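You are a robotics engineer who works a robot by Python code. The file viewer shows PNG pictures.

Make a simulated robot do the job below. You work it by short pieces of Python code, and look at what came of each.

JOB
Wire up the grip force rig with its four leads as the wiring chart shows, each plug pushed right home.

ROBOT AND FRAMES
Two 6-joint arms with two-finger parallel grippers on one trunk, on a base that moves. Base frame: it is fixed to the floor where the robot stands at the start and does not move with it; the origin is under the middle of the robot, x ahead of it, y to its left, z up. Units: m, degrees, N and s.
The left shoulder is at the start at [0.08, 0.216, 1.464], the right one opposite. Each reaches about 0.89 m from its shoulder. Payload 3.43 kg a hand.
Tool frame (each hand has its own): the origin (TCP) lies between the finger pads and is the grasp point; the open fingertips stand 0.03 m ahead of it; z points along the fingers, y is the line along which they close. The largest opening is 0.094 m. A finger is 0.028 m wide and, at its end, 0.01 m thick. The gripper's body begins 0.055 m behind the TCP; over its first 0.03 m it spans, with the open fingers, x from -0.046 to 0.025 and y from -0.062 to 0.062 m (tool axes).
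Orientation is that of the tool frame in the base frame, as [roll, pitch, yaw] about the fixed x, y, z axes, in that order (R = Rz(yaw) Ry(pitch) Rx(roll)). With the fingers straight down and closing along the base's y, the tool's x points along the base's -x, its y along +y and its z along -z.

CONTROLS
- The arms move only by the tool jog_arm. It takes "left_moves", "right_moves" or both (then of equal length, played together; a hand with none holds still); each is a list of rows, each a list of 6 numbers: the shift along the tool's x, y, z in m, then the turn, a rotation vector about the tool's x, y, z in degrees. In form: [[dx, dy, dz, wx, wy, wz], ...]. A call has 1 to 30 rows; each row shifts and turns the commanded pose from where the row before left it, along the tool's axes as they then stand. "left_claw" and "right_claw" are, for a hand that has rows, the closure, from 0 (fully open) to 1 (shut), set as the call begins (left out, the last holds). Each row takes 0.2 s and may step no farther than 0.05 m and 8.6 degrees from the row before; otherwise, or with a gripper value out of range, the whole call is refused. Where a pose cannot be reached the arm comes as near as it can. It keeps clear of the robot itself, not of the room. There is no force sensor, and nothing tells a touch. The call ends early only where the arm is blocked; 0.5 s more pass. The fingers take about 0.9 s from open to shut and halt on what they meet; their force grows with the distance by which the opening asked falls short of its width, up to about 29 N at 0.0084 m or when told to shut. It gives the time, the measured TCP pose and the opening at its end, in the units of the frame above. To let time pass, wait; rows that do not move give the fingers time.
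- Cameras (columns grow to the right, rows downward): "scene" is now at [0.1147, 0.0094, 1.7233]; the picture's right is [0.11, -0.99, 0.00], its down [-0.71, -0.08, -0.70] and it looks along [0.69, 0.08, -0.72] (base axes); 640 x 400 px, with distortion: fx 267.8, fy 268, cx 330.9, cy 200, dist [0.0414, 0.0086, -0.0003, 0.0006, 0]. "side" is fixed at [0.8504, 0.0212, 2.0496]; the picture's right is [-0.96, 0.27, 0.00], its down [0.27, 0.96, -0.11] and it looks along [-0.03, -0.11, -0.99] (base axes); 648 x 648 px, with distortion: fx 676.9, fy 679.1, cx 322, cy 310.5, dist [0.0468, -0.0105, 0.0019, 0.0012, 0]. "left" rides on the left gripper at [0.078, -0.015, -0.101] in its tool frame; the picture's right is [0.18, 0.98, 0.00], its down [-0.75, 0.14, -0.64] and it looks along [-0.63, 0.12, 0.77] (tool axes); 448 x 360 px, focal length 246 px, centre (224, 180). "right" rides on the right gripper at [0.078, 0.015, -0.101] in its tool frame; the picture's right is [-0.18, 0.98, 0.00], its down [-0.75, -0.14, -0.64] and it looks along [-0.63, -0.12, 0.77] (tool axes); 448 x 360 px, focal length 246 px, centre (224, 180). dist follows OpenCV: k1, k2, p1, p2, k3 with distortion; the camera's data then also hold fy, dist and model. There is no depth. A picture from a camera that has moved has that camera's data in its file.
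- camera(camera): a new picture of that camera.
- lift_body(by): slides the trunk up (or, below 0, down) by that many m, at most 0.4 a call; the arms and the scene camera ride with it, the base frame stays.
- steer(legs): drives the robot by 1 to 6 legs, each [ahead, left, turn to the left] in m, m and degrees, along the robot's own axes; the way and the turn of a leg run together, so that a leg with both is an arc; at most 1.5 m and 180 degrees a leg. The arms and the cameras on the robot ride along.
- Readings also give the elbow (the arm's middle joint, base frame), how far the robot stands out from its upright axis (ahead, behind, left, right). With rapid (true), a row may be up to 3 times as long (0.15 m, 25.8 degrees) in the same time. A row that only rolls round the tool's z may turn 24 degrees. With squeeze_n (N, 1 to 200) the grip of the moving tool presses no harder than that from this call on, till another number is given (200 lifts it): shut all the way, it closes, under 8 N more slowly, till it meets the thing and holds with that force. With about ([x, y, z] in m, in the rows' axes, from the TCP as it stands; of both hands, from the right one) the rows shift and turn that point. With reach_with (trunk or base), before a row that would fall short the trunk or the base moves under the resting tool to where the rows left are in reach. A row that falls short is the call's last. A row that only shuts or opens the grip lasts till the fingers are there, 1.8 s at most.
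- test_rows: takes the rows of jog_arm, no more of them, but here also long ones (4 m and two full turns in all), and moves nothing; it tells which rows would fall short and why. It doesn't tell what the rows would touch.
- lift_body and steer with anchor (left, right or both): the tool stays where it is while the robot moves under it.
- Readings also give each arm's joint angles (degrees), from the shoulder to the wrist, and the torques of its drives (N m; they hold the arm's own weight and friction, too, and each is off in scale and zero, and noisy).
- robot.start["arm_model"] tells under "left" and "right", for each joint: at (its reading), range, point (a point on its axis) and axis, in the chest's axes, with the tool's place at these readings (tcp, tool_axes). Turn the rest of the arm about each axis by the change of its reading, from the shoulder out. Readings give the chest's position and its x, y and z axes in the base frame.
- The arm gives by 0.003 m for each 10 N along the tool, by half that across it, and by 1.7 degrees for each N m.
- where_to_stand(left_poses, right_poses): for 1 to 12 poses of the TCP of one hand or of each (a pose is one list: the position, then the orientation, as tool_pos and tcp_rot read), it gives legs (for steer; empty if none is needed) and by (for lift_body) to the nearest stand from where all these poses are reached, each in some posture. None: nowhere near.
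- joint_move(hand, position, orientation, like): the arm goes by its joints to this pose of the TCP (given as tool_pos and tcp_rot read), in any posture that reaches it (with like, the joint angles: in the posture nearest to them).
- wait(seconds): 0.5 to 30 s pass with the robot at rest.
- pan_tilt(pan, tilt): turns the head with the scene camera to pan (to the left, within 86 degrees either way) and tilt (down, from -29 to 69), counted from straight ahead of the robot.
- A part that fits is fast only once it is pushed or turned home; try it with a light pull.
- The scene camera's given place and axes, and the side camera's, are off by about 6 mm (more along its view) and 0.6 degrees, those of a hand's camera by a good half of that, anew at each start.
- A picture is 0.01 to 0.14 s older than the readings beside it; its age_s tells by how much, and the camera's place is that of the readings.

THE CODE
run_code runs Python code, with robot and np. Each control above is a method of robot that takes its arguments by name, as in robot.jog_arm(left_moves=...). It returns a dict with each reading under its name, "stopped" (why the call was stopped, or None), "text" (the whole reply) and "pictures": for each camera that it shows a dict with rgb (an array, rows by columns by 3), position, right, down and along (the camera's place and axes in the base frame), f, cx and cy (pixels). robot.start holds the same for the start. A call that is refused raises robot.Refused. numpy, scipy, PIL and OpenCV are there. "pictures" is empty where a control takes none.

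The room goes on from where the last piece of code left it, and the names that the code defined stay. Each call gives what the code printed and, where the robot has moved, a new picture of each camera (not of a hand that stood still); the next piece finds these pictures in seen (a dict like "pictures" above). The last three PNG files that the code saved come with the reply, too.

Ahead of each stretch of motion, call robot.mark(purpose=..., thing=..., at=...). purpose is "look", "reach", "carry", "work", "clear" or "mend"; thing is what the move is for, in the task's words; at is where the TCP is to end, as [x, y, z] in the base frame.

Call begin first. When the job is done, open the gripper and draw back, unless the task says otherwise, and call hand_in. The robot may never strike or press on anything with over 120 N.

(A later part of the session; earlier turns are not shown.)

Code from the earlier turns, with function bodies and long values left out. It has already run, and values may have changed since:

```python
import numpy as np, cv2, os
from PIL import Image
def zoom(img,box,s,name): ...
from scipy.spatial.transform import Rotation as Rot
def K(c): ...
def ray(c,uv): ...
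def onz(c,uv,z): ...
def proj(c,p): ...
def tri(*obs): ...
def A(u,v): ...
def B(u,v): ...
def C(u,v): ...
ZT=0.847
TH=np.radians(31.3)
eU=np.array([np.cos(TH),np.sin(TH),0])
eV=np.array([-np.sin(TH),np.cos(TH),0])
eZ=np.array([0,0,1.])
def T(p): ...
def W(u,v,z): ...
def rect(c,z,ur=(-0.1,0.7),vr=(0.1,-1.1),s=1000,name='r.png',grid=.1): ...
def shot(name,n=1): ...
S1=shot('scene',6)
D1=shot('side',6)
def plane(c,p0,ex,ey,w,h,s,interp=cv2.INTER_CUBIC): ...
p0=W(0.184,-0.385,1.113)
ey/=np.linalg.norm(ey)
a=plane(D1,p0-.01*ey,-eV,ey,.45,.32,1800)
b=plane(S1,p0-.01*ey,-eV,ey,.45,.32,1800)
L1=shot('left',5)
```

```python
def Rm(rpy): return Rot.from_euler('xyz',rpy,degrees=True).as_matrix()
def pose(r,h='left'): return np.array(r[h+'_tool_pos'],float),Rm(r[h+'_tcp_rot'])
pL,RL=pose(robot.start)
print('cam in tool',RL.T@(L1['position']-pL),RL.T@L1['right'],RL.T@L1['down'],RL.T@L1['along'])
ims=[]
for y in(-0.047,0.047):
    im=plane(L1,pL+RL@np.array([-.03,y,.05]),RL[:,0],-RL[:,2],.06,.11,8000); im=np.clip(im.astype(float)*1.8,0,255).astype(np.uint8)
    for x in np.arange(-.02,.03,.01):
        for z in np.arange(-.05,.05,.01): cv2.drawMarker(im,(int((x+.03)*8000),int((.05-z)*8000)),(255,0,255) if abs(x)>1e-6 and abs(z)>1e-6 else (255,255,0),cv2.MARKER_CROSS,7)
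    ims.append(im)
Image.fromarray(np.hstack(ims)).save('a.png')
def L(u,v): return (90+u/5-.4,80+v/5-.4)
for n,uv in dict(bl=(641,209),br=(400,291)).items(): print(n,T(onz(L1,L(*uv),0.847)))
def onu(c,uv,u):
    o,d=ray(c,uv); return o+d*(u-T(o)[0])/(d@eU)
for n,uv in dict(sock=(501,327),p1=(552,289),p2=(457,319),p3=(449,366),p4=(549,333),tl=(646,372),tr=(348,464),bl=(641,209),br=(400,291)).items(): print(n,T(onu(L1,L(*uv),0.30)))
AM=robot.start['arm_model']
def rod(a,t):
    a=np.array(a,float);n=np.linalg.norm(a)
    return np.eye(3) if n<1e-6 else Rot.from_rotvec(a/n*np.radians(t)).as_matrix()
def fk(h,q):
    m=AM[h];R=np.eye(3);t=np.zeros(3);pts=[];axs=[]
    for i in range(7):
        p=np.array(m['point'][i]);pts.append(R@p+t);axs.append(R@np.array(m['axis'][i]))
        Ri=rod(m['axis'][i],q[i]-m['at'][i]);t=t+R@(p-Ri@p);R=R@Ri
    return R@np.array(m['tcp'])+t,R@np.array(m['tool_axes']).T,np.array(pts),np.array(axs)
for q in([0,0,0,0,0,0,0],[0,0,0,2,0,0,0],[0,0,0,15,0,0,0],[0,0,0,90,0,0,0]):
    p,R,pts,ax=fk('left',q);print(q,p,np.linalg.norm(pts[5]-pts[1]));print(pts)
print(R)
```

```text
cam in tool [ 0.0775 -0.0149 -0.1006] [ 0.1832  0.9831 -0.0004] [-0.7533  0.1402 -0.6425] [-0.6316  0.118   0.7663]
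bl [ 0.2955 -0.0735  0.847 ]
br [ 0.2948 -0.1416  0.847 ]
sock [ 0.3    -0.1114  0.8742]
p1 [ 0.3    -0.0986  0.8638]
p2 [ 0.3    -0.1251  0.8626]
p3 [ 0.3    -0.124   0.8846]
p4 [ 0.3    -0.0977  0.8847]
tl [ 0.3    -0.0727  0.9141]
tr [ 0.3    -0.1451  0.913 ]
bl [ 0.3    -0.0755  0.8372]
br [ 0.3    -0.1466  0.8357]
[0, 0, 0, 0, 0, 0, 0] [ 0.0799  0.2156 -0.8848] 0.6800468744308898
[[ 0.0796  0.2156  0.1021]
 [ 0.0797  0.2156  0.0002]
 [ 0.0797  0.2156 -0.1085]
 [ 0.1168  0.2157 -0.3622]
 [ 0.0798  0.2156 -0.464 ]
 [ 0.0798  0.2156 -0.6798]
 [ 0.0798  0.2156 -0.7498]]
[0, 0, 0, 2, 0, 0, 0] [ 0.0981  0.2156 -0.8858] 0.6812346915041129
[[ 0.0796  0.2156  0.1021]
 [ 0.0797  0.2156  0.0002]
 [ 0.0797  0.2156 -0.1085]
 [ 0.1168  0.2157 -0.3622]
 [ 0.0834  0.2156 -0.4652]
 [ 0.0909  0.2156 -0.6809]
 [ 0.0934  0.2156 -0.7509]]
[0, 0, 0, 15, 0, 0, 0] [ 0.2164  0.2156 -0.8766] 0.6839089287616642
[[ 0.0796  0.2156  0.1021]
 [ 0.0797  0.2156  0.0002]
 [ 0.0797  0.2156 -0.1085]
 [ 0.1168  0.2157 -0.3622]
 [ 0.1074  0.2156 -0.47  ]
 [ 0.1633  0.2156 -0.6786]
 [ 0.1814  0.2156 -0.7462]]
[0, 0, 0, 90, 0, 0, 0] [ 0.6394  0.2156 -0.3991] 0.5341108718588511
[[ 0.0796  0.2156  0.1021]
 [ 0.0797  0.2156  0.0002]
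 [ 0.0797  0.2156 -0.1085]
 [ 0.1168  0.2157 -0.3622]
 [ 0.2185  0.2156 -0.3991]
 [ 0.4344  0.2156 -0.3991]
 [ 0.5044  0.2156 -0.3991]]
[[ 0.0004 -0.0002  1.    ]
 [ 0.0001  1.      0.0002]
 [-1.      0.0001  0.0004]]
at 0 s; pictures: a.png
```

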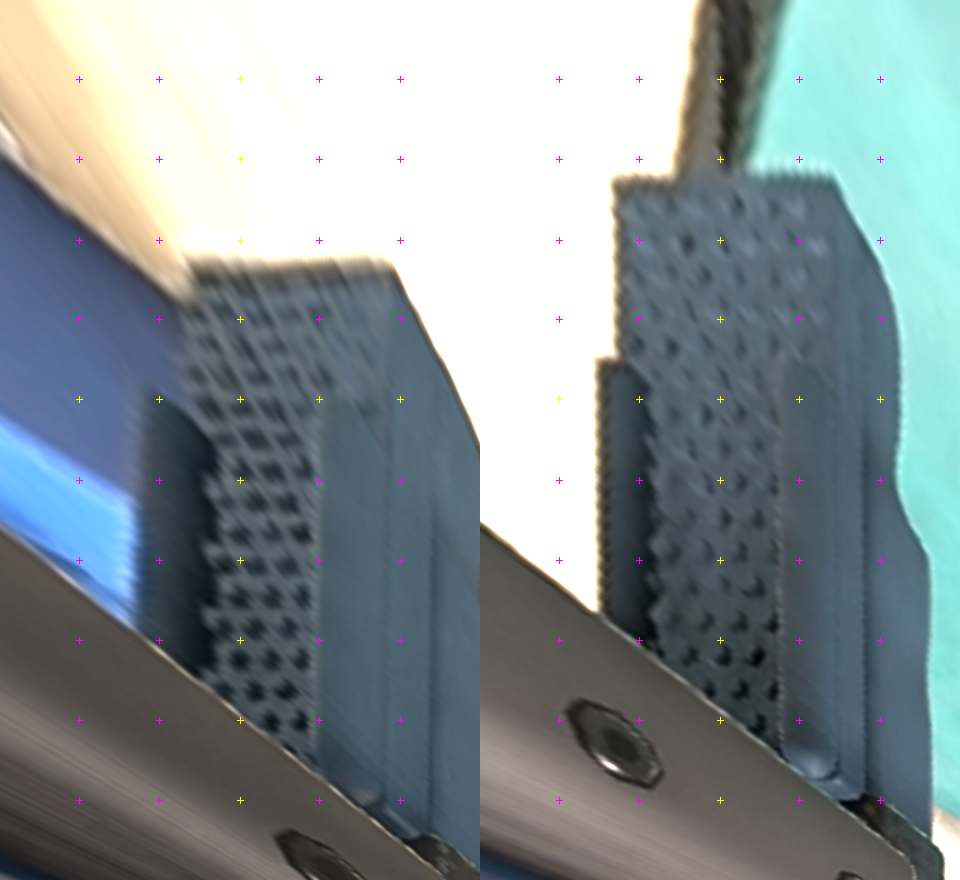

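```python
def Cc(u,v): return (230+u/3-.33,200+v/3-.33)
for n,uv in dict(legL_inner=Cc(243,590),legL_inner2=Cc(220,466),legL_outer=Cc(213,595),legR_a=Cc(680,350),legR_b=Cc(862,150),legR_c=Cc(785,182),bar=Cc(722,238)).items():
    print(n,[T(onz(S1,uv,z))[:2].round(3).tolist() for z in(0,.15,.4,.6,.8)])
rect(D1,0.28,ur=(-0.75,0.1),vr=(0.5,-0.5),s=1000,name='a.png')
zoom(S1['rgb'],(260,195,350,270),12,'b.png')
zoom(D1['rgb'],(360,390,510,530),7,'c.png')
print(tri((S1,A(257,296)),(D1,C(335,648))))
```

```text
legL_inner [[0.024, -0.028], [-0.0, -0.027], [-0.041, -0.024], [-0.074, -0.023], [-0.107, -0.021]]
legL_inner2 [[0.215, -0.057], [0.174, -0.053], [0.105, -0.047], [0.051, -0.042], [-0.004, -0.037]]
legL_outer [[0.04, 0.021], [0.014, 0.018], [-0.029, 0.013], [-0.064, 0.009], [-0.098, 0.005]]
legR_a [[0.017, -1.003], [-0.007, -0.916], [-0.047, -0.773], [-0.079, -0.658], [-0.111, -0.543]]
legR_b [[0.209, -1.761], [0.169, -1.609], [0.101, -1.355], [0.047, -1.152], [-0.007, -0.95]]
legR_c [[0.219, -1.518], [0.177, -1.387], [0.108, -1.169], [0.053, -0.994], [-0.002, -0.819]]
bar [[0.17, -1.271], [0.133, -1.162], [0.071, -0.979], [0.021, -0.833], [-0.029, -0.687]]
(array([0.7424, 0.1408, 0.9976]), [0.0002, 0.0002])
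at 0 s; pictures: a.png, b.png, c.png
```

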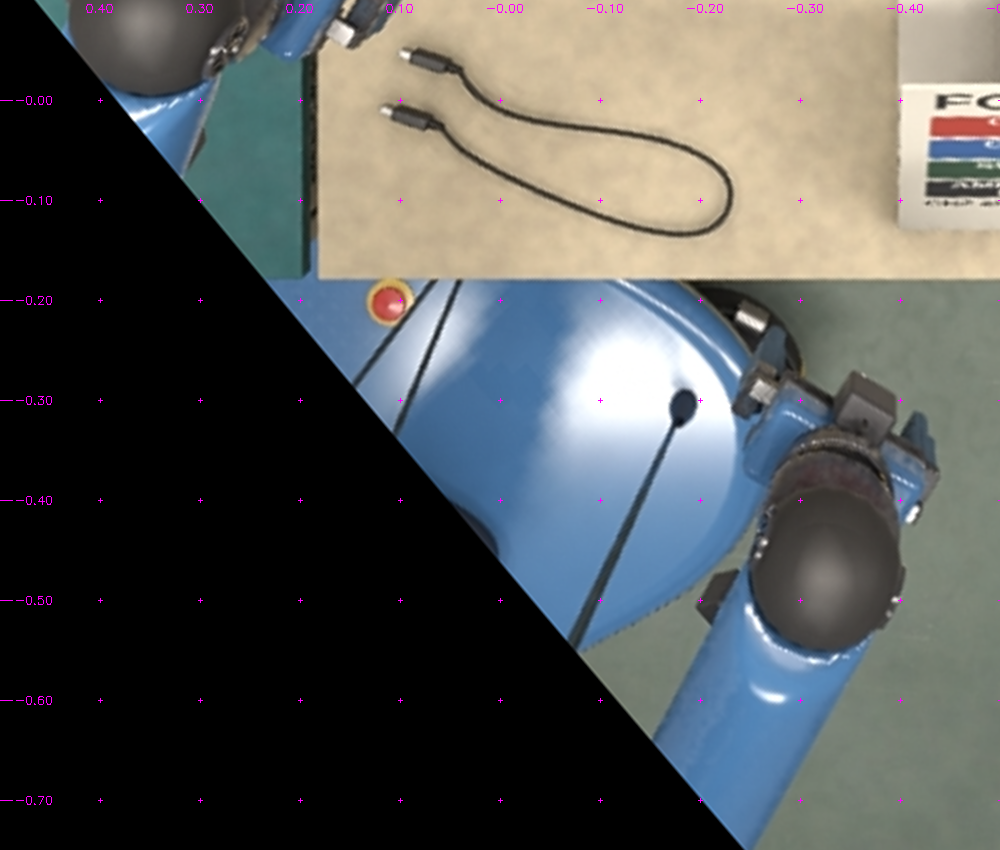

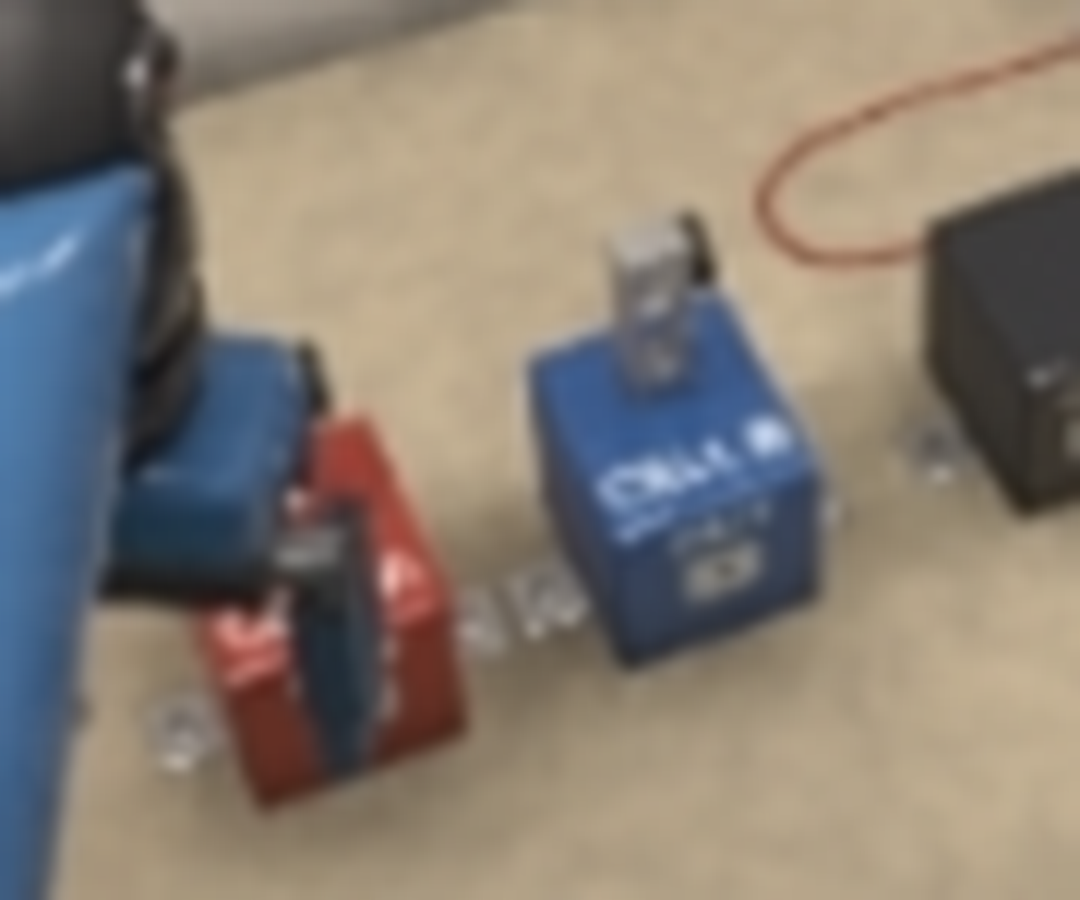

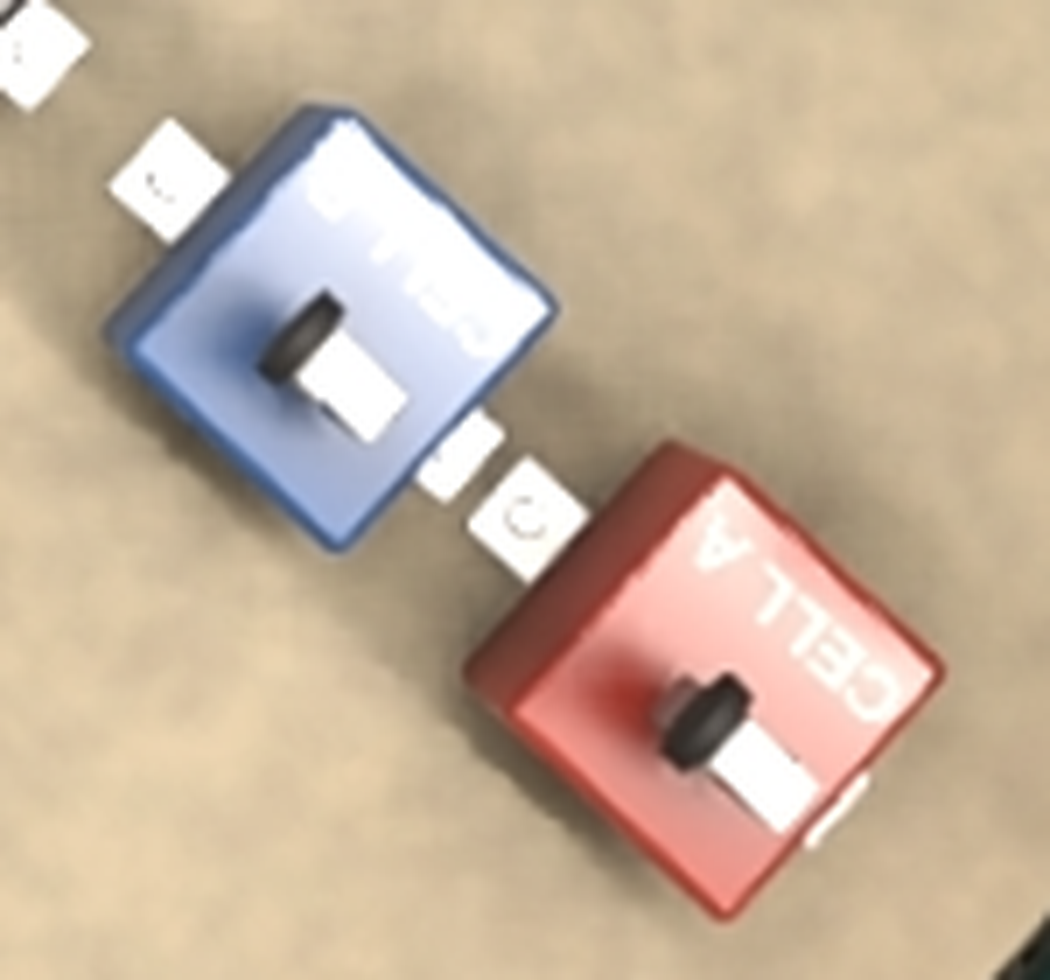

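```python
# all in table frame (u,v,z)
def Rz(a): a=np.radians(a);c,s=np.cos(a),np.sin(a);return np.array([[c,-s,0],[s,c,0],[0,0,1.]])
def Ry(a): a=np.radians(a);c,s=np.cos(a),np.sin(a);return np.array([[c,0,s],[0,1,0],[-s,0,c]])
def Rx(a): a=np.radians(a);c,s=np.cos(a),np.sin(a);return np.array([[1,0,0],[0,c,-s],[0,s,c]])
RD=np.diag([-1.,1,-1])
def toolR(yaw,th=0,ph=0):
    "yaw: heading of the plug tip (-x tool); th: top leans to the tip; ph: top leans to the left of the tip"
    return Rz(yaw)@Rx(-ph)@Ry(th)@RD
L1_,L2_=np.hypot(.0371,.3624),np.hypot(.037,.3176);a1_,a2_=np.degrees(np.arctan2(.0371,.3624)),-np.degrees(np.arctan2(.037,.3176))
def ik(st,p,R,h='left'):
    u0,v0,hd,zc=st;sg=1 if h=='left' else -1
    Rb=Rz(hd);sh=np.array([u0,v0,zc])+Rb@[.0797,sg*.2156,0]
    w=p-.205*R[:,2];d=Rb.T@(w-sh);q1=np.degrees(np.arctan2(d[1],d[0]));r=np.hypot(d[0],d[1]);D=np.linalg.norm(d)
    cb=(D*D-L1_**2-L2_**2)/(2*L1_*L2_);be=np.degrees(np.arccos(np.clip(cb,-1,1)))
    al=np.degrees(np.arctan2(r,-d[2]));g=np.degrees(np.arctan2(L2_*np.sin(np.radians(be)),L1_+L2_*np.cos(np.radians(be))))
    q2=al-g-a1_;q4=be+a1_-a2_
    R1=Rb@Rz(q1);el=sh+R1@Ry(-q2)@[.0371,0,-.3624];Rf=R1@Ry(-q2-q4);f0=el+Rf@[-.037,0,-.05]
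    M=Rf.T@R@RD.T   # = Rz(q5)Ry(-q6)Rz(q7)
    q6=-np.degrees(np.arccos(np.clip(M[2,2],-1,1)));q5=np.degrees(np.arctan2(M[1,2],M[0,2]));q7=np.degrees(np.arctan2(M[2,1],-M[2,0]))
    return dict(q=np.array([q1,q2,q4,q5,q6,q7]),D=D,sh=sh,el=el,f0=f0,w=w)
HD0=-31.3
st0=(*T([0,0,0])[:2],HD0,1.4646)
print(ik(st0,T(pL),Rz(HD0)@RL), T(robot.start['left_elbow']))
UF=0.30
def sbox(P,lo,hi):
    lo=np.array(lo);hi=np.array(hi);q=np.maximum(lo-P,P-hi)
    return np.linalg.norm(np.maximum(q,0),axis=1)+np.minimum(q.max(1),0)
CH=dict(b=np.array([.036,.847]),t=np.array([.188,1.114]),v=(-.817,-.393))
def seg2(P2,a,b):
    t=np.clip((P2-a)@(b-a)/((b-a)@(b-a)),0,1);return np.linalg.norm(P2-a-t[:,None]*(b-a),axis=1)
def obst(P):
    o={};P2=P[:,[0,2]]
    dv=np.maximum(np.maximum(CH['v'][0]-P[:,1],P[:,1]-CH['v'][1]),0)
    o['chart']=np.hypot(seg2(P2,CH['b'],CH['t']),dv)-.002
    a,b=np.array([.219,.85]),np.array([.162,1.07]);n=np.array([.22,.057]);n=n/np.linalg.norm(n)
    g=np.where(((P2-a)@n<0)&(P2[:,1]<1.07)&(P2[:,0]>.03),0,seg2(P2,a,b))
    o['gusset']=np.minimum(*[np.hypot(g,P[:,1]-v) for v in(-.478,-.728)])-.002
    bx=[sbox(P,(UF,a,.8),(UF+.078,b,.921)) for a,b in((-.147,-.074),(-.265,-.193),(-.593,-.333),(-.782,-.665),(-.922,-.845))]
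    o['box']=np.min(bx,0)
    o['bar']=np.min([sbox(P,(.33,v-.02,.9),(.36,v+.012,1.0)) for v in(-.111,-.229)],0)
    o['wall']=.598-P[:,0]
    o['table']=sbox(P,(0,-1.,.8),(.6,1.,.847))
    return o
def gbox(lo,hi,st=.008):
    ax=[np.linspace(a,b,max(2,int((b-a)/st)+2)) for a,b in zip(lo,hi)];G=np.stack(np.meshgrid(*ax,indexing='ij'),-1).reshape(-1,3)
    m=np.any(np.isclose(G,lo)|np.isclose(G,hi),1);return G[m]
GB={'body':gbox((-.025,-.062,-.11),(.025,.062,-.055)),'block':gbox((-.048,-.016,-.11),(-.025,.016,-.06)),'cam':gbox((.025,-.035,-.135),(.102,.005,-.088))}
def clear(st,p,R,op=.012,h='left'):
    k=ik(st,p,R,h);out=[]
    def ln(a,b,n=14): return a+np.linspace(0,1,n)[:,None]*(b-a)
    parts={'upper':(ln(k['sh'],k['el']),.052),'fore':(ln(k['f0'],k['w'],24),.035),'wrist':(ln(k['w'],p-.115*R[:,2],8),.04)}
    for n,G in GB.items(): parts[n]=(p+G@R.T,0)
    F=np.vstack([gbox((-.014,op/2,-.055),(.014,op/2+.02,0.)),gbox((-.014,op/2,0),(.014,op/2+.011,.03))]);F=np.vstack([F,F*[1,-1,1]])
    parts['finger']=(p+F@R.T,0)
    for n,(Pp,r) in parts.items():
        for o,d in obst(Pp).items(): out.append((round(float(d.min()-r),4),n,o))
    return k,sorted(out)
def tcp_for(g,R): return np.array(g)-.024*R[:,2]
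ZS=.883
tasks={'A':((.265,-.111,ZS),toolR(0,-10)),'B':((.265,-.229,ZS),toolR(0,-10)),
 's1':((.26,-.363,ZS),toolR(0,12)),'s2':((.26,-.414,ZS),toolR(0,12)),'s3':((.26,-.465,ZS),toolR(0,12)),'s4':((.26,-.516,ZS),toolR(0,12)),'s5':((.26,-.567,ZS),toolR(0,12)),
 'l1':((.26,-.70,ZS),toolR(0,12)),'l2':((.26,-.75,ZS),toolR(0,12)),'sup':((.26,-.884,ZS),toolR(0,12)),
 'k1':((.145,-.085,.856),toolR(73,12)),'k2':((.108,-.072,.856),toolR(73,12)),
 'r1':((.455,-.627,.856),toolR(-90,12)),'r2':((.416,-.63,.856),toolR(-90,-10)),
 'b1':((.533,-.478,.856),toolR(100,12)),'b2':((.494,-.483,.856),toolR(100,-10)),
 'y1':((.518,-.85,.856),toolR(-100,12)),'y2':((.479,-.841,.856),toolR(-100,12))}
def report(st,names=None):
    for n,(g,R) in tasks.items():
        if names and n not in names: continue
        k,c=clear(st,tcp_for(g,R),R); c=[x for x in c if not(x[1]=='finger' and x[2] in('table','box'))]
        print(n,'D %.3f'%k['D'],k['q'].round(0),c[:3])
report((-.21,-.3,-50,1.46))
```

```text
{'q': array([   3.0843,   21.9888,   91.7052,   -0.    , -113.694 ,   -3.0843]), 'D': np.float64(0.5277707172627144), 'sh': array([-0.1805,  0.1817,  1.4646]), 'el': array([-0.0306,  0.1012,  1.1425]), 'f0': array([0.0229, 0.0726, 1.1287]), 'w': array([ 0.2388, -0.0433,  1.2362])} [-0.0285  0.0985  1.143 ]
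A D 0.429 [ 77. -18. 115.   5. -89. -27.] [(0.0323, 'block', 'bar'), (0.0503, 'body', 'box'), (0.0513, 'wrist', 'bar')]
B D 0.414 [ 48. -22. 118.  -0. -86.   2.] [(0.0323, 'block', 'bar'), (0.0503, 'body', 'box'), (0.0513, 'wrist', 'bar')]
s1 D 0.485 [  25.   -4.  102.    5. -109.   26.] [(0.0294, 'cam', 'chart'), (0.0341, 'body', 'box'), (0.0342, 'block', 'box')]
s2 D 0.502 [  18.    0.   98.    7. -108.   34.] [(0.0144, 'fore', 'chart'), (0.0278, 'cam', 'gusset'), (0.0294, 'cam', 'chart')]
s3 D 0.524 [  11.    5.   93.    8. -107.   40.] [(-0.0099, 'fore', 'chart'), (0.005, 'cam', 'gusset'), (0.0294, 'cam', 'chart')]
s4 D 0.549 [   6.   10.   86.    9. -105.   46.] [(-0.0305, 'fore', 'chart'), (0.0294, 'cam', 'chart'), (0.0317, 'cam', 'gusset')]
s5 D 0.578 [   1.   16.   77.    9. -102.   50.] [(-0.036, 'fore', 'chart'), (0.0204, 'fore', 'gusset'), (0.0294, 'cam', 'chart')]
l1 D 0.666 [ -8.  40.  39.  10. -85.  56.] [(-0.0018, 'fore', 'chart'), (0.0047, 'cam', 'gusset'), (0.0294, 'cam', 'chart')]
l2 D 0.703 [-10.  54.  12.  11. -73.  56.] [(0.0163, 'cam', 'gusset'), (0.0294, 'cam', 'chart'), (0.0311, 'finger', 'gusset')]
sup D 0.808 [-16.  58.  12.  11. -76.  62.] [(0.0341, 'body', 'box'), (0.0342, 'block', 'box'), (0.04, 'fore', 'chart')]
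k1 D 0.449 [ 100.  -19.  111.    5. -103.   23.] [(0.0811, 'body', 'table'), (0.0812, 'block', 'table'), (0.0846, 'body', 'box')]
k2 D 0.443 [ 109.  -20.  112.    3. -103.   14.] [(0.0811, 'body', 'table'), (0.0812, 'block', 'table'), (0.105, 'wrist', 'table')]
r1 D 0.742 [  5.  53.  12.  -9. -75. -42.] [(0.0166, 'body', 'box'), (0.0614, 'block', 'box'), (0.0651, 'wrist', 'box')]
r2 D 0.668 [  8.  38.  37.   8. -69. -51.] [(0.0085, 'body', 'box'), (0.0127, 'fore', 'chart'), (0.0277, 'cam', 'box')]
b1 D 0.676 [ 28.  42.  30.  11. -66. 118.] [(0.0025, 'body', 'wall'), (0.0173, 'cam', 'wall'), (0.03, 'wrist', 'wall')]
b2 D 0.691 [ 19.  51.  12.  -8. -70. 134.] [(0.0346, 'body', 'wall'), (0.0473, 'cam', 'wall'), (0.0557, 'body', 'box')]
y1 D 0.923 [ -3.  60.  12.  -9. -81. -45.] [(0.0175, 'body', 'wall'), (0.045, 'wrist', 'wall'), (0.0529, 'finger', 'wall')]
y2 D 0.896 [ -5.  59.  12.  -9. -80. -43.] [(0.0336, 'body', 'box'), (0.0565, 'body', 'wall'), (0.0744, 'block', 'box')]
at 0 s; pictures: none, as the robot has not moved
```

```python
def st_from_sh(us,vs,z,hd=-50):
    o=Rz(hd)@[.0797,.2156,0];return (us-o[0],vs-o[1],hd,z)
def armclear(st,p,R):
    k=ik(st,p,R)
    if k['D']>.678 or abs(k['q'][4])>114: return None
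    def ln(a,b,n=14): return a+np.linspace(0,1,n)[:,None]*(b-a)
    return min(min(d.min() for d in obst(Pp).values())-r for Pp,r in((ln(k['sh'],k['el']),.052),(ln(k['f0'],k['w'],30),.035)))
def cmap(g,R,uss=(-.1,-.05,0,.05,.1),vss=np.arange(.05,-.6,-.05)):
    print('      '+' '.join('%9.2f'%v for v in vss))
    for us in uss:
        row=[]
        for vs in vss:
            best=None
            for z in np.arange(1.505,1.2,-.015):
                c=armclear(st_from_sh(us,vs,z),tcp_for(g,R),R)
                if c is not None and(best is None or c>best[0]+.001): best=(c,z)
            row.append('    -    ' if best is None else '%4.0f@%.2f'%(best[0]*1000,best[1]))
        print('%5.2f '%us+' '.join(row))
for n in('s3','s4','s5','l1','l2','sup','r1','r2','b1','b2'):
    print(n);cmap(*tasks[n])
for n in('y1','y2'):
    print(n);cmap(*tasks[n],vss=np.arange(-.3,-.9,-.05))
```

```text
.45   12@1.50  -12@1.50  -24@1.50  -31@1.50  -34@1.49  -34@1.50  -34@1.50  -34@1.49
-0.05     -      -15@1.21   -5@1.24  -10@1.43    4@1.49  -10@1.50  -25@1.50  -34@1.50  -35@1.50  -34@1.50  -33@1.49  -34@1.50  -34@1.50
 0.00     -       15@1.21    7@1.28   22@1.49   -2@1.50  -22@1.50  -33@1.50  -35@1.50  -35@1.50  -35@1.50  -34@1.50  -35@1.50  -33@1.50
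 0.05   18@1.21   31@1.24   24@1.30   17@1.50    5@1.37  -10@1.40  -25@1.42  -36@1.50  -35@1.50  -35@1.49  -35@1.50  -36@1.50  -34@1.50
 0.10   43@1.21   48@1.25   40@1.31   31@1.36   26@1.37   12@1.40   -2@1.42  -17@1.42  -34@1.50  -34@1.48  -34@1.45  -34@1.48  -33@1.49
l1
           0.05      0.00     -0.05     -0.10     -0.15     -0.20     -0.25     -0.30     -0.35     -0.40     -0.45     -0.50     -0.55
-0.10     -         -         -         -         -      -35@1.31  -17@1.40   -6@1.46    1@1.50  -17@1.50  -27@1.50  -32@1.50  -35@1.48
-0.05     -         -         -         -      -33@1.21  -17@1.39    3@1.46    6@1.50  -16@1.50  -29@1.50  -34@1.46  -34@1.49  -34@1.50
 0.00     -         -         -         -      -18@1.36   10@1.45   21@1.50  -10@1.50  -26@1.50  -34@1.48  -35@1.49  -34@1.49  -34@1.49
 0.05     -         -         -      -31@1.28   -3@1.40   18@1.48    5@1.50  -19@1.50  -26@1.40  -36@1.50  -35@1.50  -35@1.49  -34@1.50
 0.10     -         -         -       -2@1.34   11@1.43   35@1.50   -2@1.50  -25@1.50  -28@1.45  -29@1.43  -35@1.46  -35@1.50  -34@1.50
l2
           0.05      0.00     -0.05     -0.10     -0.15     -0.20     -0.25     -0.30     -0.35     -0.40     -0.45     -0.50     -0.55
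-0.10     -         -         -         -         -         -      -35@1.31  -17@1.40   -6@1.46    1@1.50  -17@1.50  -27@1.50  -32@1.50
-0.05     -         -         -         -         -      -29@1.22  -17@1.39    3@1.46    6@1.50  -16@1.50  -29@1.50  -34@1.46  -34@1.49
 0.00     -         -         -         -         -      -18@1.36   10@1.45   21@1.50  -10@1.50  -26@1.50  -34@1.48  -35@1.49  -34@1.49
 0.05     -         -         -         -      -31@1.28   -3@1.40   18@1.48    5@1.50  -19@1.50  -33@1.50  -36@1.50  -35@1.50  -35@1.49
 0.10     -         -         -         -       -2@1.34   11@1.43   35@1.50   -2@1.50  -25@1.50  -28@1.45  -35@1.50  -35@1.46  -35@1.50
sup
           0.05      0.00     -0.05     -0.10     -0.15     -0.20     -0.25     -0.30     -0.35     -0.40     -0.45     -0.50     -0.55
-0.10     -         -         -         -         -         -         -         -         -      -33@1.34   -5@1.43   -4@1.48   -6@1.50
-0.05     -         -         -         -         -         -         -         -      -26@1.24   -6@1.42    3@1.48   -3@1.50  -21@1.50
 0.00     -         -         -         -         -         -         -      -28@1.25  -10@1.39    8@1.46    8@1.50  -16@1.50  -30@1.50
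 0.05     -         -         -         -         -         -         -      -25@1.33   10@1.43   33@1.50   -4@1.50  -25@1.50  -28@1.40
 0.10     -         -         -         -         -         -      -41@1.22   -1@1.37   25@1.46   22@1.50  -10@1.50  -28@1.46  -28@1.45
r1
           0.05      0.00     -0.05     -0.10     -0.15     -0.20     -0.25     -0.30     -0.35     -0.40     -0.45     -0.50     -0.55
-0.10     -         -         -         -         -         -         -         -      -30@1.30   -6@1.36  -14@1.39  -11@1.42    8@1.45
-0.05     -         -         -         -         -         -      -45@1.22  -22@1.33    1@1.39   11@1.43   13@1.46   28@1.49   29@1.50
 0.00     -         -         -         -         -      -42@1.24   -2@1.34   37@1.42   40@1.46   37@1.49   24@1.50    3@1.50  -11@1.50
 0.05     -         -         -         -      -12@1.22   19@1.34   43@1.42   45@1.46   57@1.50   25@1.50    4@1.50  -12@1.50  -17@1.48
 0.10     -         -         -         -       26@1.31   51@1.40   64@1.46   73@1.50   33@1.50    6@1.50  -10@1.50  -15@1.50  -19@1.50
r2
           0.05      0.00     -0.05     -0.10     -0.15     -0.20     -0.25     -0.30     -0.35     -0.40     -0.45     -0.50     -0.55
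-0.10     -         -         -         -         -      -27@1.28  -19@1.33  -18@1.34    1@1.45   14@1.48   12@1.49   18@1.50   10@1.50
-0.05     -         -         -         -      -14@1.21  -12@1.37    0@1.43   20@1.48   27@1.50    1@1.50  -13@1.50  -17@1.37  -15@1.37
 0.00     -         -         -       17@1.21   15@1.39   23@1.45   34@1.49   13@1.50  -11@1.50  -25@1.50  -21@1.42  -18@1.40  -17@1.39
 0.05     -         -       43@1.21   43@1.22   31@1.24   43@1.49   19@1.50   -8@1.50  -20@1.46  -19@1.45  -20@1.43  -18@1.42  -15@1.40
 0.10     -         -       62@1.25   57@1.28   54@1.48   42@1.50   15@1.50   -6@1.50  -20@1.50  -20@1.48  -28@1.46  -29@1.45  -18@1.40
b1
           0.05      0.00     -0.05     -0.10     -0.15     -0.20     -0.25     -0.30     -0.35     -0.40     -0.45     -0.50     -0.55
-0.10     -         -         -         -         -       30@1.21   11@1.21  -15@1.30  -13@1.33   -3@1.34   -4@1.34  -17@1.33  -16@1.31
-0.05     -         -         -       38@1.22   38@1.30   38@1.36   38@1.39   20@1.40   38@1.43   33@1.43   32@1.43   38@1.43   34@1.42
 0.00     -         -       38@1.27   38@1.34   38@1.40   38@1.43   38@1.46   38@1.48   38@1.49   38@1.50   38@1.50   38@1.49   38@1.49
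 0.05     -       38@1.30   38@1.37   38@1.43   38@1.46   38@1.50   38@1.50   38@1.50   32@1.50   25@1.50   24@1.50   29@1.50   38@1.50
 0.10   38@1.30   38@1.39   38@1.45   38@1.49   38@1.50   38@1.50   38@1.50   32@1.50    8@1.50   -0@1.50   -1@1.50    3@1.50   12@1.50
b2
           0.05      0.00     -0.05     -0.10     -0.15     -0.20     -0.25     -0.30     -0.35     -0.40     -0.45     -0.50     -0.55
-0.10     -         -         -         -         -         -      -35@1.21  -31@1.30  -11@1.34    8@1.37   13@1.39    2@1.39    3@1.39
-0.05     -         -         -         -       18@1.21    6@1.31   -3@1.36   18@1.40   31@1.43   30@1.45   35@1.46   50@1.48   50@1.48
 0.00     -         -         -       58@1.21   45@1.22   42@1.40   55@1.45   61@1.48   51@1.49   50@1.50   38@1.50   33@1.50   33@1.50
 0.05     -         -       62@1.25   62@1.36   62@1.42   62@1.46   62@1.50   50@1.50   28@1.50   14@1.50    6@1.50    3@1.50    3@1.50
 0.10     -       55@1.24   62@1.36   62@1.42   62@1.48   62@1.50   54@1.50   24@1.50    3@1.50   -8@1.50  -14@1.50  -16@1.50  -16@1.50
y1
          -0.30     -0.35     -0.40     -0.45     -0.50     -0.55     -0.60     -0.65     -0.70     -0.75     -0.80     -0.85     -0.90
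-0.10     -         -         -         -         -         -         -      -43@1.22  -27@1.30  -24@1.33    4@1.36   28@1.37   44@1.37
-0.05     -         -         -         -         -      -43@1.24  -15@1.31   17@1.37   19@1.40   38@1.43   46@1.45   44@1.45   53@1.46
 0.00     -         -         -         -       -7@1.28   21@1.36   27@1.40   49@1.45   53@1.48   53@1.49   53@1.50   53@1.50   53@1.50
 0.05     -         -         -       15@1.30   40@1.37   53@1.43   53@1.48   53@1.50   50@1.50   30@1.50   19@1.50   27@1.50   50@1.50
 0.10     -         -       24@1.28   53@1.37   53@1.45   53@1.49   53@1.50   42@1.50   20@1.50    4@1.50   -5@1.50    8@1.50   38@1.50
y2
          -0.30     -0.35     -0.40     -0.45     -0.50     -0.55     -0.60     -0.65     -0.70     -0.75     -0.80     -0.85     -0.90
-0.10     -         -         -         -         -      -43@1.22  -42@1.30   -5@1.36   -3@1.39    6@1.42   17@1.43   26@1.43   57@1.45
-0.05     -         -         -         -      -41@1.27  -17@1.34   16@1.40   15@1.43   20@1.46   41@1.49   54@1.50   53@1.50   68@1.50
 0.00     -         -         -       -5@1.30   15@1.37   43@1.43   36@1.46   60@1.50   28@1.50   11@1.50    6@1.50   22@1.50   46@1.50
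 0.05     -         -       -4@1.28   27@1.37   40@1.43   75@1.49   51@1.50   25@1.50    8@1.50   -4@1.50   -8@1.50   13@1.50   41@1.50
 0.10     -        1@1.25   58@1.37   62@1.43   89@1.49   59@1.50   25@1.50    3@1.50  -11@1.50  -16@1.50  -14@1.50    4@1.50   38@1.50
at 0 s; pictures: none, as the robot has not moved
```

```python
robot.mark(purpose='look',thing='room for the base under the table',at=list(robot.start['left_tool_pos']))
r=robot.pan_tilt(pan=0,tilt=69);print(r['text'])
S2=shot('scene',4)
zoom(S2['rgb'],(120,100,540,400),3,'a.png')
```

```text
t: 1.3
left_tool_pos: [0.5547, 0.2412, 1.0313]
left_tcp_rot: [180.0, 0.0, 180.0]
left_opening: 0.0941
left_joint angles: [3.1, 22.0, 0.0, 92.0, 0.0, -114.0, -3.1]
left_joint torques: [-0.19, 12.7, -2.35, 9.7, 0.24, -0.02, 0.07]
left_elbow: [0.2527, 0.2235, 1.143]
right_tool_pos: [0.4659, -0.1722, 0.9621]
right_tcp_rot: [-179.9, 0.1, -179.8]
right_opening: 0.094
right_joint angles: [-6.4, 5.9, 0.0, 101.7, 0.0, -107.5, 6.3]
right_joint torques: [0.39, 13.15, -0.34, 5.83, 0.06, 0.01, -0.03]
right_elbow: [0.1521, -0.2079, 1.1061]
trunk travel left (down, up): [-0.795, 0.045]
robot x, y, heading: [-0.0004, -0.003, -0.1]
stands out: [0.601, 0.332, 0.305, 0.304]
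chest position: [0.0006, -0.0003, 1.4646]
chest axes: [[1.0, 0.0, -0.0001], [0.0, 1.0, 0.0], [0.0001, 0.0, 1.0]]
head pan, tilt: [0.0, 68.8]
at 1 s; pictures: scene, side, a.png
```

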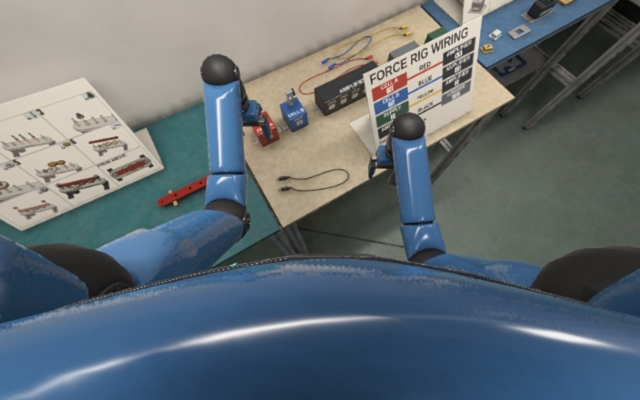

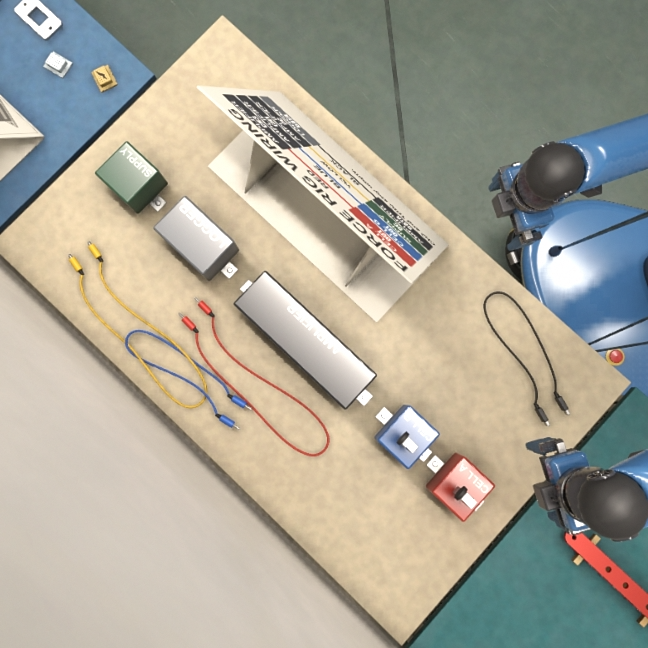

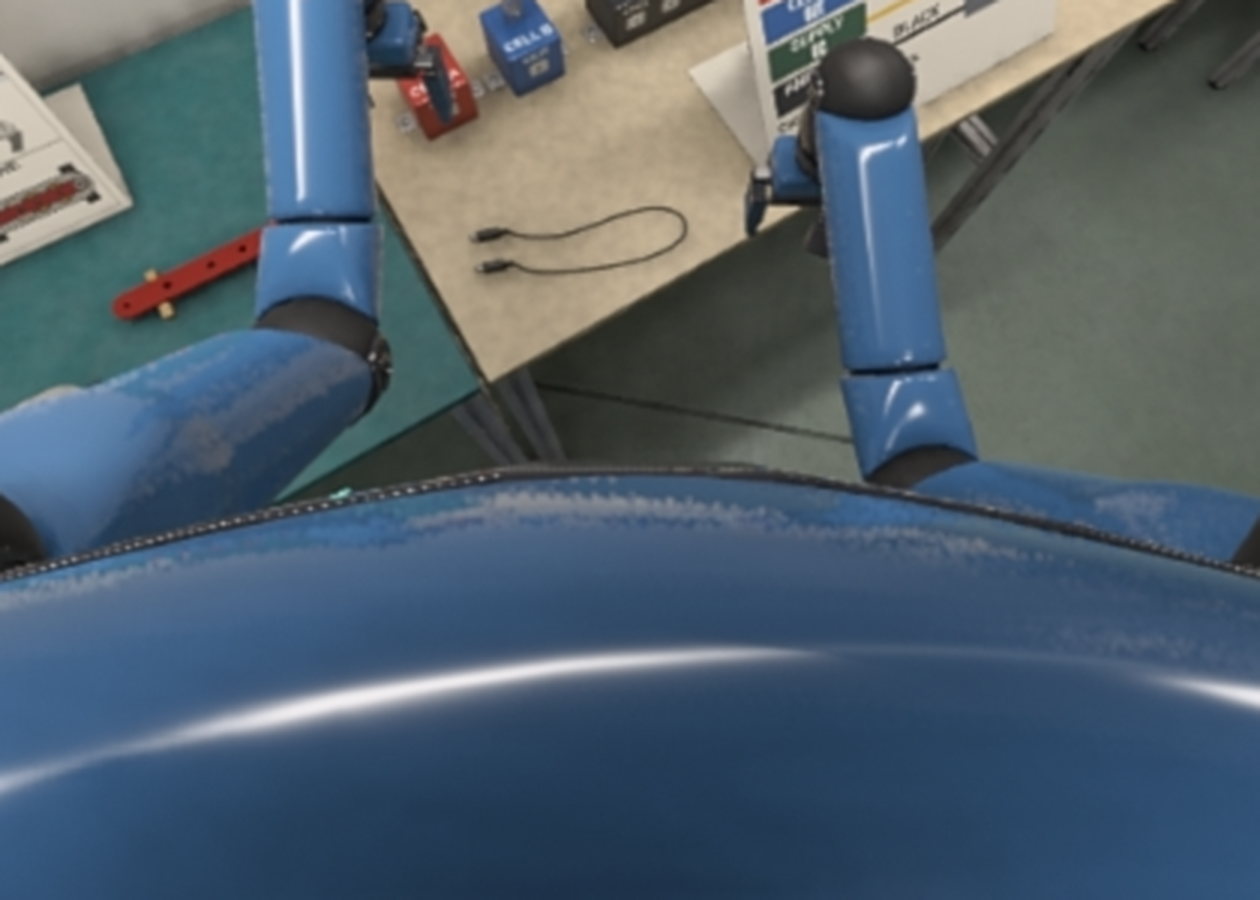

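```python
im=plane(D1,np.array([.45,.4,.19]),np.array([0,-1.,0]),np.array([-1.,0,0]),.8,.7,1200).copy()
for x in np.arange(-.2,.45,.1):
    for y in np.arange(-.3,.4,.1): cv2.drawMarker(im,(int((.4-y)*1200),int((.45-x)*1200)),(255,255,0) if abs(x)<1e-6 or abs(y)<1e-6 else (255,0,255),cv2.MARKER_CROSS,9)
cv2.circle(im,(480,540),int(.33*1200),(0,255,0),1)
Image.fromarray(im).save('a.png')
def E(u,v): return (120+u/3-.33,100+v/3-.33)
for n,uv in dict(inner=E(566,460),inner2=E(529,368),mid=E(540,460),outer=E(530,460),outer2=E(497,385)).items():
    print(n,[T(onz(S2,uv,z))[:2].round(3).tolist() for z in(0,.15,.3,.45,.6,.8)])
print('corner',T(onz(S2,E(487,383),.847)), 'cam',T(S2['position']))
for n in('s1','s2','s3','s4'):
    print(n);cmap(*tasks[n],uss=(-.05,0,.05,.1,.14),vss=np.arange(-.15,-.36,-.05))
```

```text
inner [[0.045, -0.042], [0.016, -0.039], [-0.014, -0.036], [-0.043, -0.033], [-0.072, -0.029], [-0.111, -0.025]]
inner2 [[0.261, -0.071], [0.213, -0.066], [0.164, -0.06], [0.116, -0.054], [0.068, -0.049], [0.003, -0.041]]
mid [[0.073, 0.005], [0.041, 0.004], [0.01, 0.003], [-0.022, 0.002], [-0.054, 0.001], [-0.096, -0.001]]
outer [[0.084, 0.023], [0.051, 0.02], [0.019, 0.017], [-0.014, 0.015], [-0.047, 0.012], [-0.09, 0.009]]
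outer2 [[0.264, 0.006], [0.215, 0.005], [0.166, 0.004], [0.118, 0.003], [0.069, 0.002], [0.004, -0.0]]
corner [-0.0031  0.0078  0.847 ] cam [-0.2853 -0.0071  1.6942]
s1
          -0.15     -0.20     -0.25     -0.30     -0.35
-0.05   53@1.43   45@1.43   31@1.45   16@1.45   -2@1.50
 0.00   59@1.43   49@1.45   37@1.45   20@1.45   -2@1.50
 0.05   65@1.43   55@1.45   43@1.45   24@1.45   -1@1.50
 0.10   71@1.46   63@1.43   51@1.43   31@1.43    2@1.43
 0.14   77@1.43   71@1.42   58@1.42   38@1.42    4@1.42
s2
          -0.15     -0.20     -0.25     -0.30     -0.35
-0.05   25@1.42   14@1.43    1@1.43  -15@1.45  -32@1.45
 0.00   33@1.42   22@1.43    8@1.45   -9@1.45  -28@1.45
 0.05   40@1.43   31@1.43   16@1.45   -1@1.45  -25@1.46
 0.10   50@1.42   41@1.43   28@1.43   10@1.43  -17@1.45
 0.14   58@1.42   50@1.42   39@1.42   21@1.42   -7@1.42
s3
          -0.15     -0.20     -0.25     -0.30     -0.35
-0.05    1@1.40  -11@1.42  -26@1.43  -34@1.50  -34@1.49
 0.00   13@1.40    1@1.42  -14@1.43  -32@1.45  -34@1.50
 0.05   23@1.42   11@1.43   -2@1.43  -22@1.45  -35@1.50
 0.10   36@1.42   28@1.42   12@1.43   -6@1.43  -30@1.43
 0.14   45@1.42   38@1.42   28@1.42   10@1.42  -15@1.42
s4
          -0.15     -0.20     -0.25     -0.30     -0.35
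-0.05  -11@1.50  -25@1.50  -34@1.50  -35@1.50  -34@1.50
 0.00   -2@1.39  -14@1.40  -30@1.42  -35@1.50  -35@1.50
 0.05   11@1.40   -1@1.42  -17@1.43  -33@1.43  -34@1.49
 0.10   28@1.40   17@1.42    5@1.42  -16@1.43  -34@1.48
 0.14   41@1.40   31@1.42   21@1.42    5@1.42  -18@1.42
at 1 s; pictures: a.png
```

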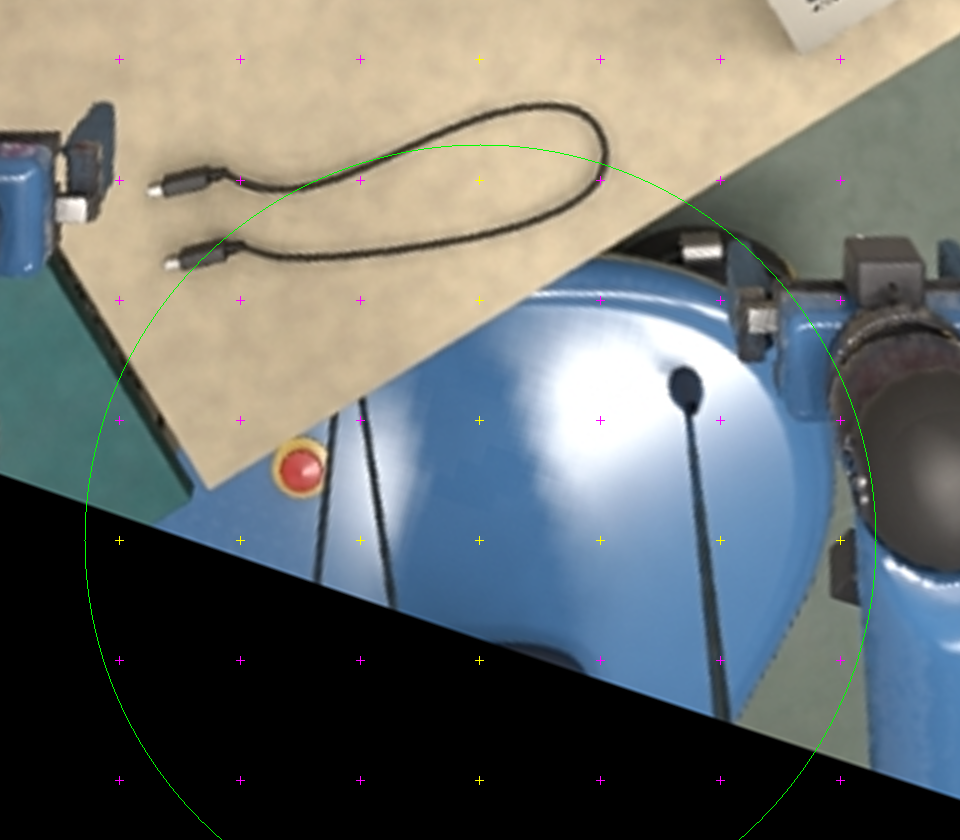

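```python
RT=Rz(np.degrees(TH))   # table -> base rotation
cur=r
def state(rd=None):
    rd=rd or cur
    c=T(rd['chest position']);ax=np.array(rd['chest axes'])[0]
    return (c[0],c[1],np.degrees(np.arctan2(ax[1],ax[0])-TH),c[2])
def tp(h='left',rd=None):
    p,R=pose(rd or cur,h);return T(p),RT.T@R
def tobase(p,R): return W(*p),RT@R
def pose6(p,R):
    a,b=tobase(p,R);return [float(x) for x in a]+[float(x) for x in Rot.from_matrix(b).as_euler('xyz',degrees=True)]
def as_now(st,p,R):
    s=state();Rd=Rz(s[2]-st[2]);return np.array([s[0],s[1],s[3]])+Rd@(p-np.array([st[0],st[1],st[3]])),Rd@R
print(state())
for st in[(-.16,-.36,-35,1.48),(-.11,-.37,-28,1.48),(-.06,-.365,-20,1.48)]:
    print(st,ik(st,np.array([.3,-.3,.9]),RD)['sh'])
    for n in('A','B','k1','k2'):
        g,R=tasks[n];p=tcp_for(g,R)
        o=robot.where_to_stand(left_poses=[pose6(*as_now(st,p,R))])
        print(n,ik(st,p,R)['q'].round(0),o['text'].replace('\n',' ')[:200])
```

```text
(np.float64(-0.36020931020703795), np.float64(0.03828100647325412), np.float64(-31.3), np.float64(1.4646))
(-0.16, -0.36, -35, 1.48) [ 0.0289 -0.2291  1.48  ]
A [ 66. -20. 113.   5. -85. -31.] legs: [[0.0, -0.075, 0.0]] by: 0.0
B [ 35. -25. 117.   0. -82.  -0.] legs: [[0.0, 0.075, 0.0]] by: 0.0
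k1 [  91.  -20.  108.    4. -100.   18.] legs: [[0.0, -0.075, 0.0]] by: 0.0
k2 [ 100.  -21.  109.    2. -100.    8.] legs: [[0.0, -0.075, 0.0]] by: 0.0
(-0.11, -0.37, -28, 1.48) [ 0.0616 -0.2171  1.48  ]
A [ 61. -26. 117.   5. -83. -33.] legs: [[-0.075, -0.075, 0.0]] by: 0.0
B [ 24. -31. 120.  -1. -79.   4.] legs: [[0.0, 0.075, 0.0]] by: 0.0
k1 [ 89. -24. 111.   2. -99.  12.] legs: [[0.0, -0.075, 0.0]] by: 0.0
k2 [100. -24. 111.   0. -99.   1.] legs: [[0.0, -0.075, 0.0]] by: 0.0
(-0.06, -0.365, -20, 1.48) [ 0.0886 -0.1897  1.48  ]
A [ 50. -32. 121.   5. -80. -30.] legs: [[0.0, 0.0, 15.0]] by: 0.0
B [  4. -34. 122.  -3. -78.  16.] legs: [] by: 0.0
k1 [ 85. -30. 114.   2. -96.   8.] legs: [[0.0, -0.15, 0.0]] by: 0.0
k2 [ 98. -30. 114.  -1. -97.  -5.] legs: [[0.0, -0.15, 0.0]] by: 0.0
at 1 s; pictures: scene, side
```

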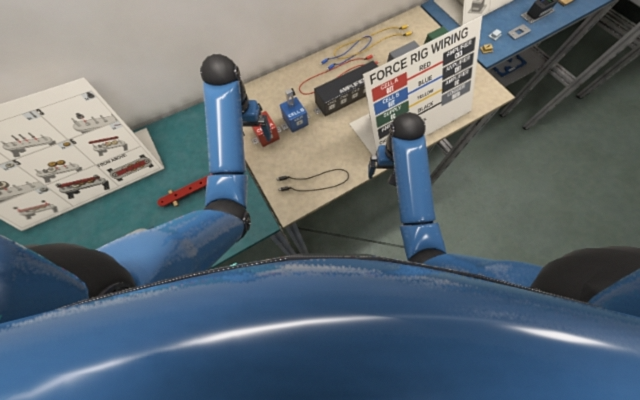

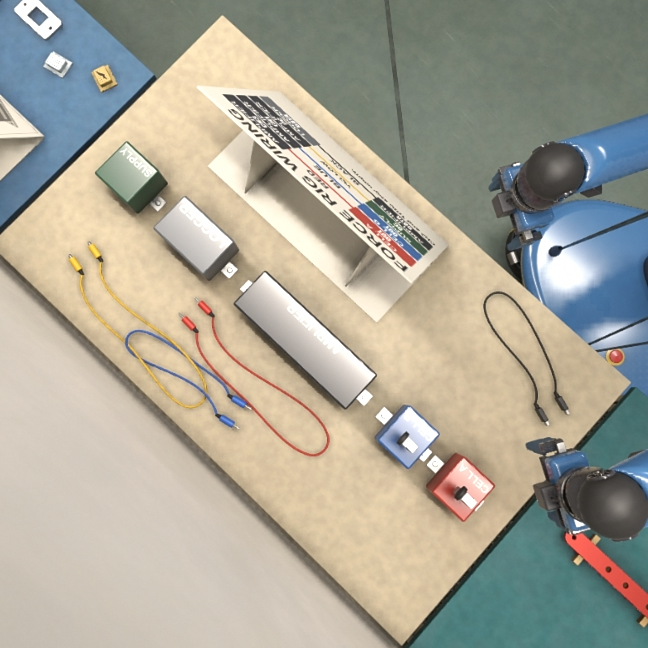

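```python
def rows_of(poses,p0,R0):
    rows=[]
    for p,R in poses:
        rows.append([float(x) for x in np.r_[R0.T@(p-p0),Rot.from_matrix(R0.T@R).as_rotvec(degrees=True)]]);p0,R0=p,R
    return rows
s=state();p0,R0=tp()
sh=ik(s,p0,R0)['sh']
def polar(az,r_,dz): 
    R=Rz(s[2]+az)@RD;return sh+Rz(s[2]+az)@[r_,0,-dz-.205],R
o=robot.test_rows(left_moves=rows_of([polar(0,.4,.37),polar(40,.4,.37),polar(40,.25,.37),polar(40,.15,.37)],p0,R0));print({k:v for k,v in o.items() if k!='pictures'})
```

```text
{'stopped': None, 'text': "left hand would fall short: row 3, 4 (row 3: the arm would meet the robot's body; short by 0.014 m and 0.0 degrees; no clear posture reaches the last pose from here; it does with the base 0.0 m ahead and 0.1 to the left; it does with the tool turned by [23.0, 19.0, 0.0] degrees about the base axes; with reach_with the robot looks for a place from which the rows are in reach)", 'left hand would fall short': "row 3, 4 (row 3: the arm would meet the robot's body; short by 0.014 m and 0.0 degrees; no clear posture reaches the last pose from here; it does with the base 0.0 m ahead and 0.1 to the left; it does with the tool turned by [23.0, 19.0, 0.0] degrees about the base axes; with reach_with the robot looks for a place from which the rows are in reach)"}
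at 1 s; pictures: scene, side
```

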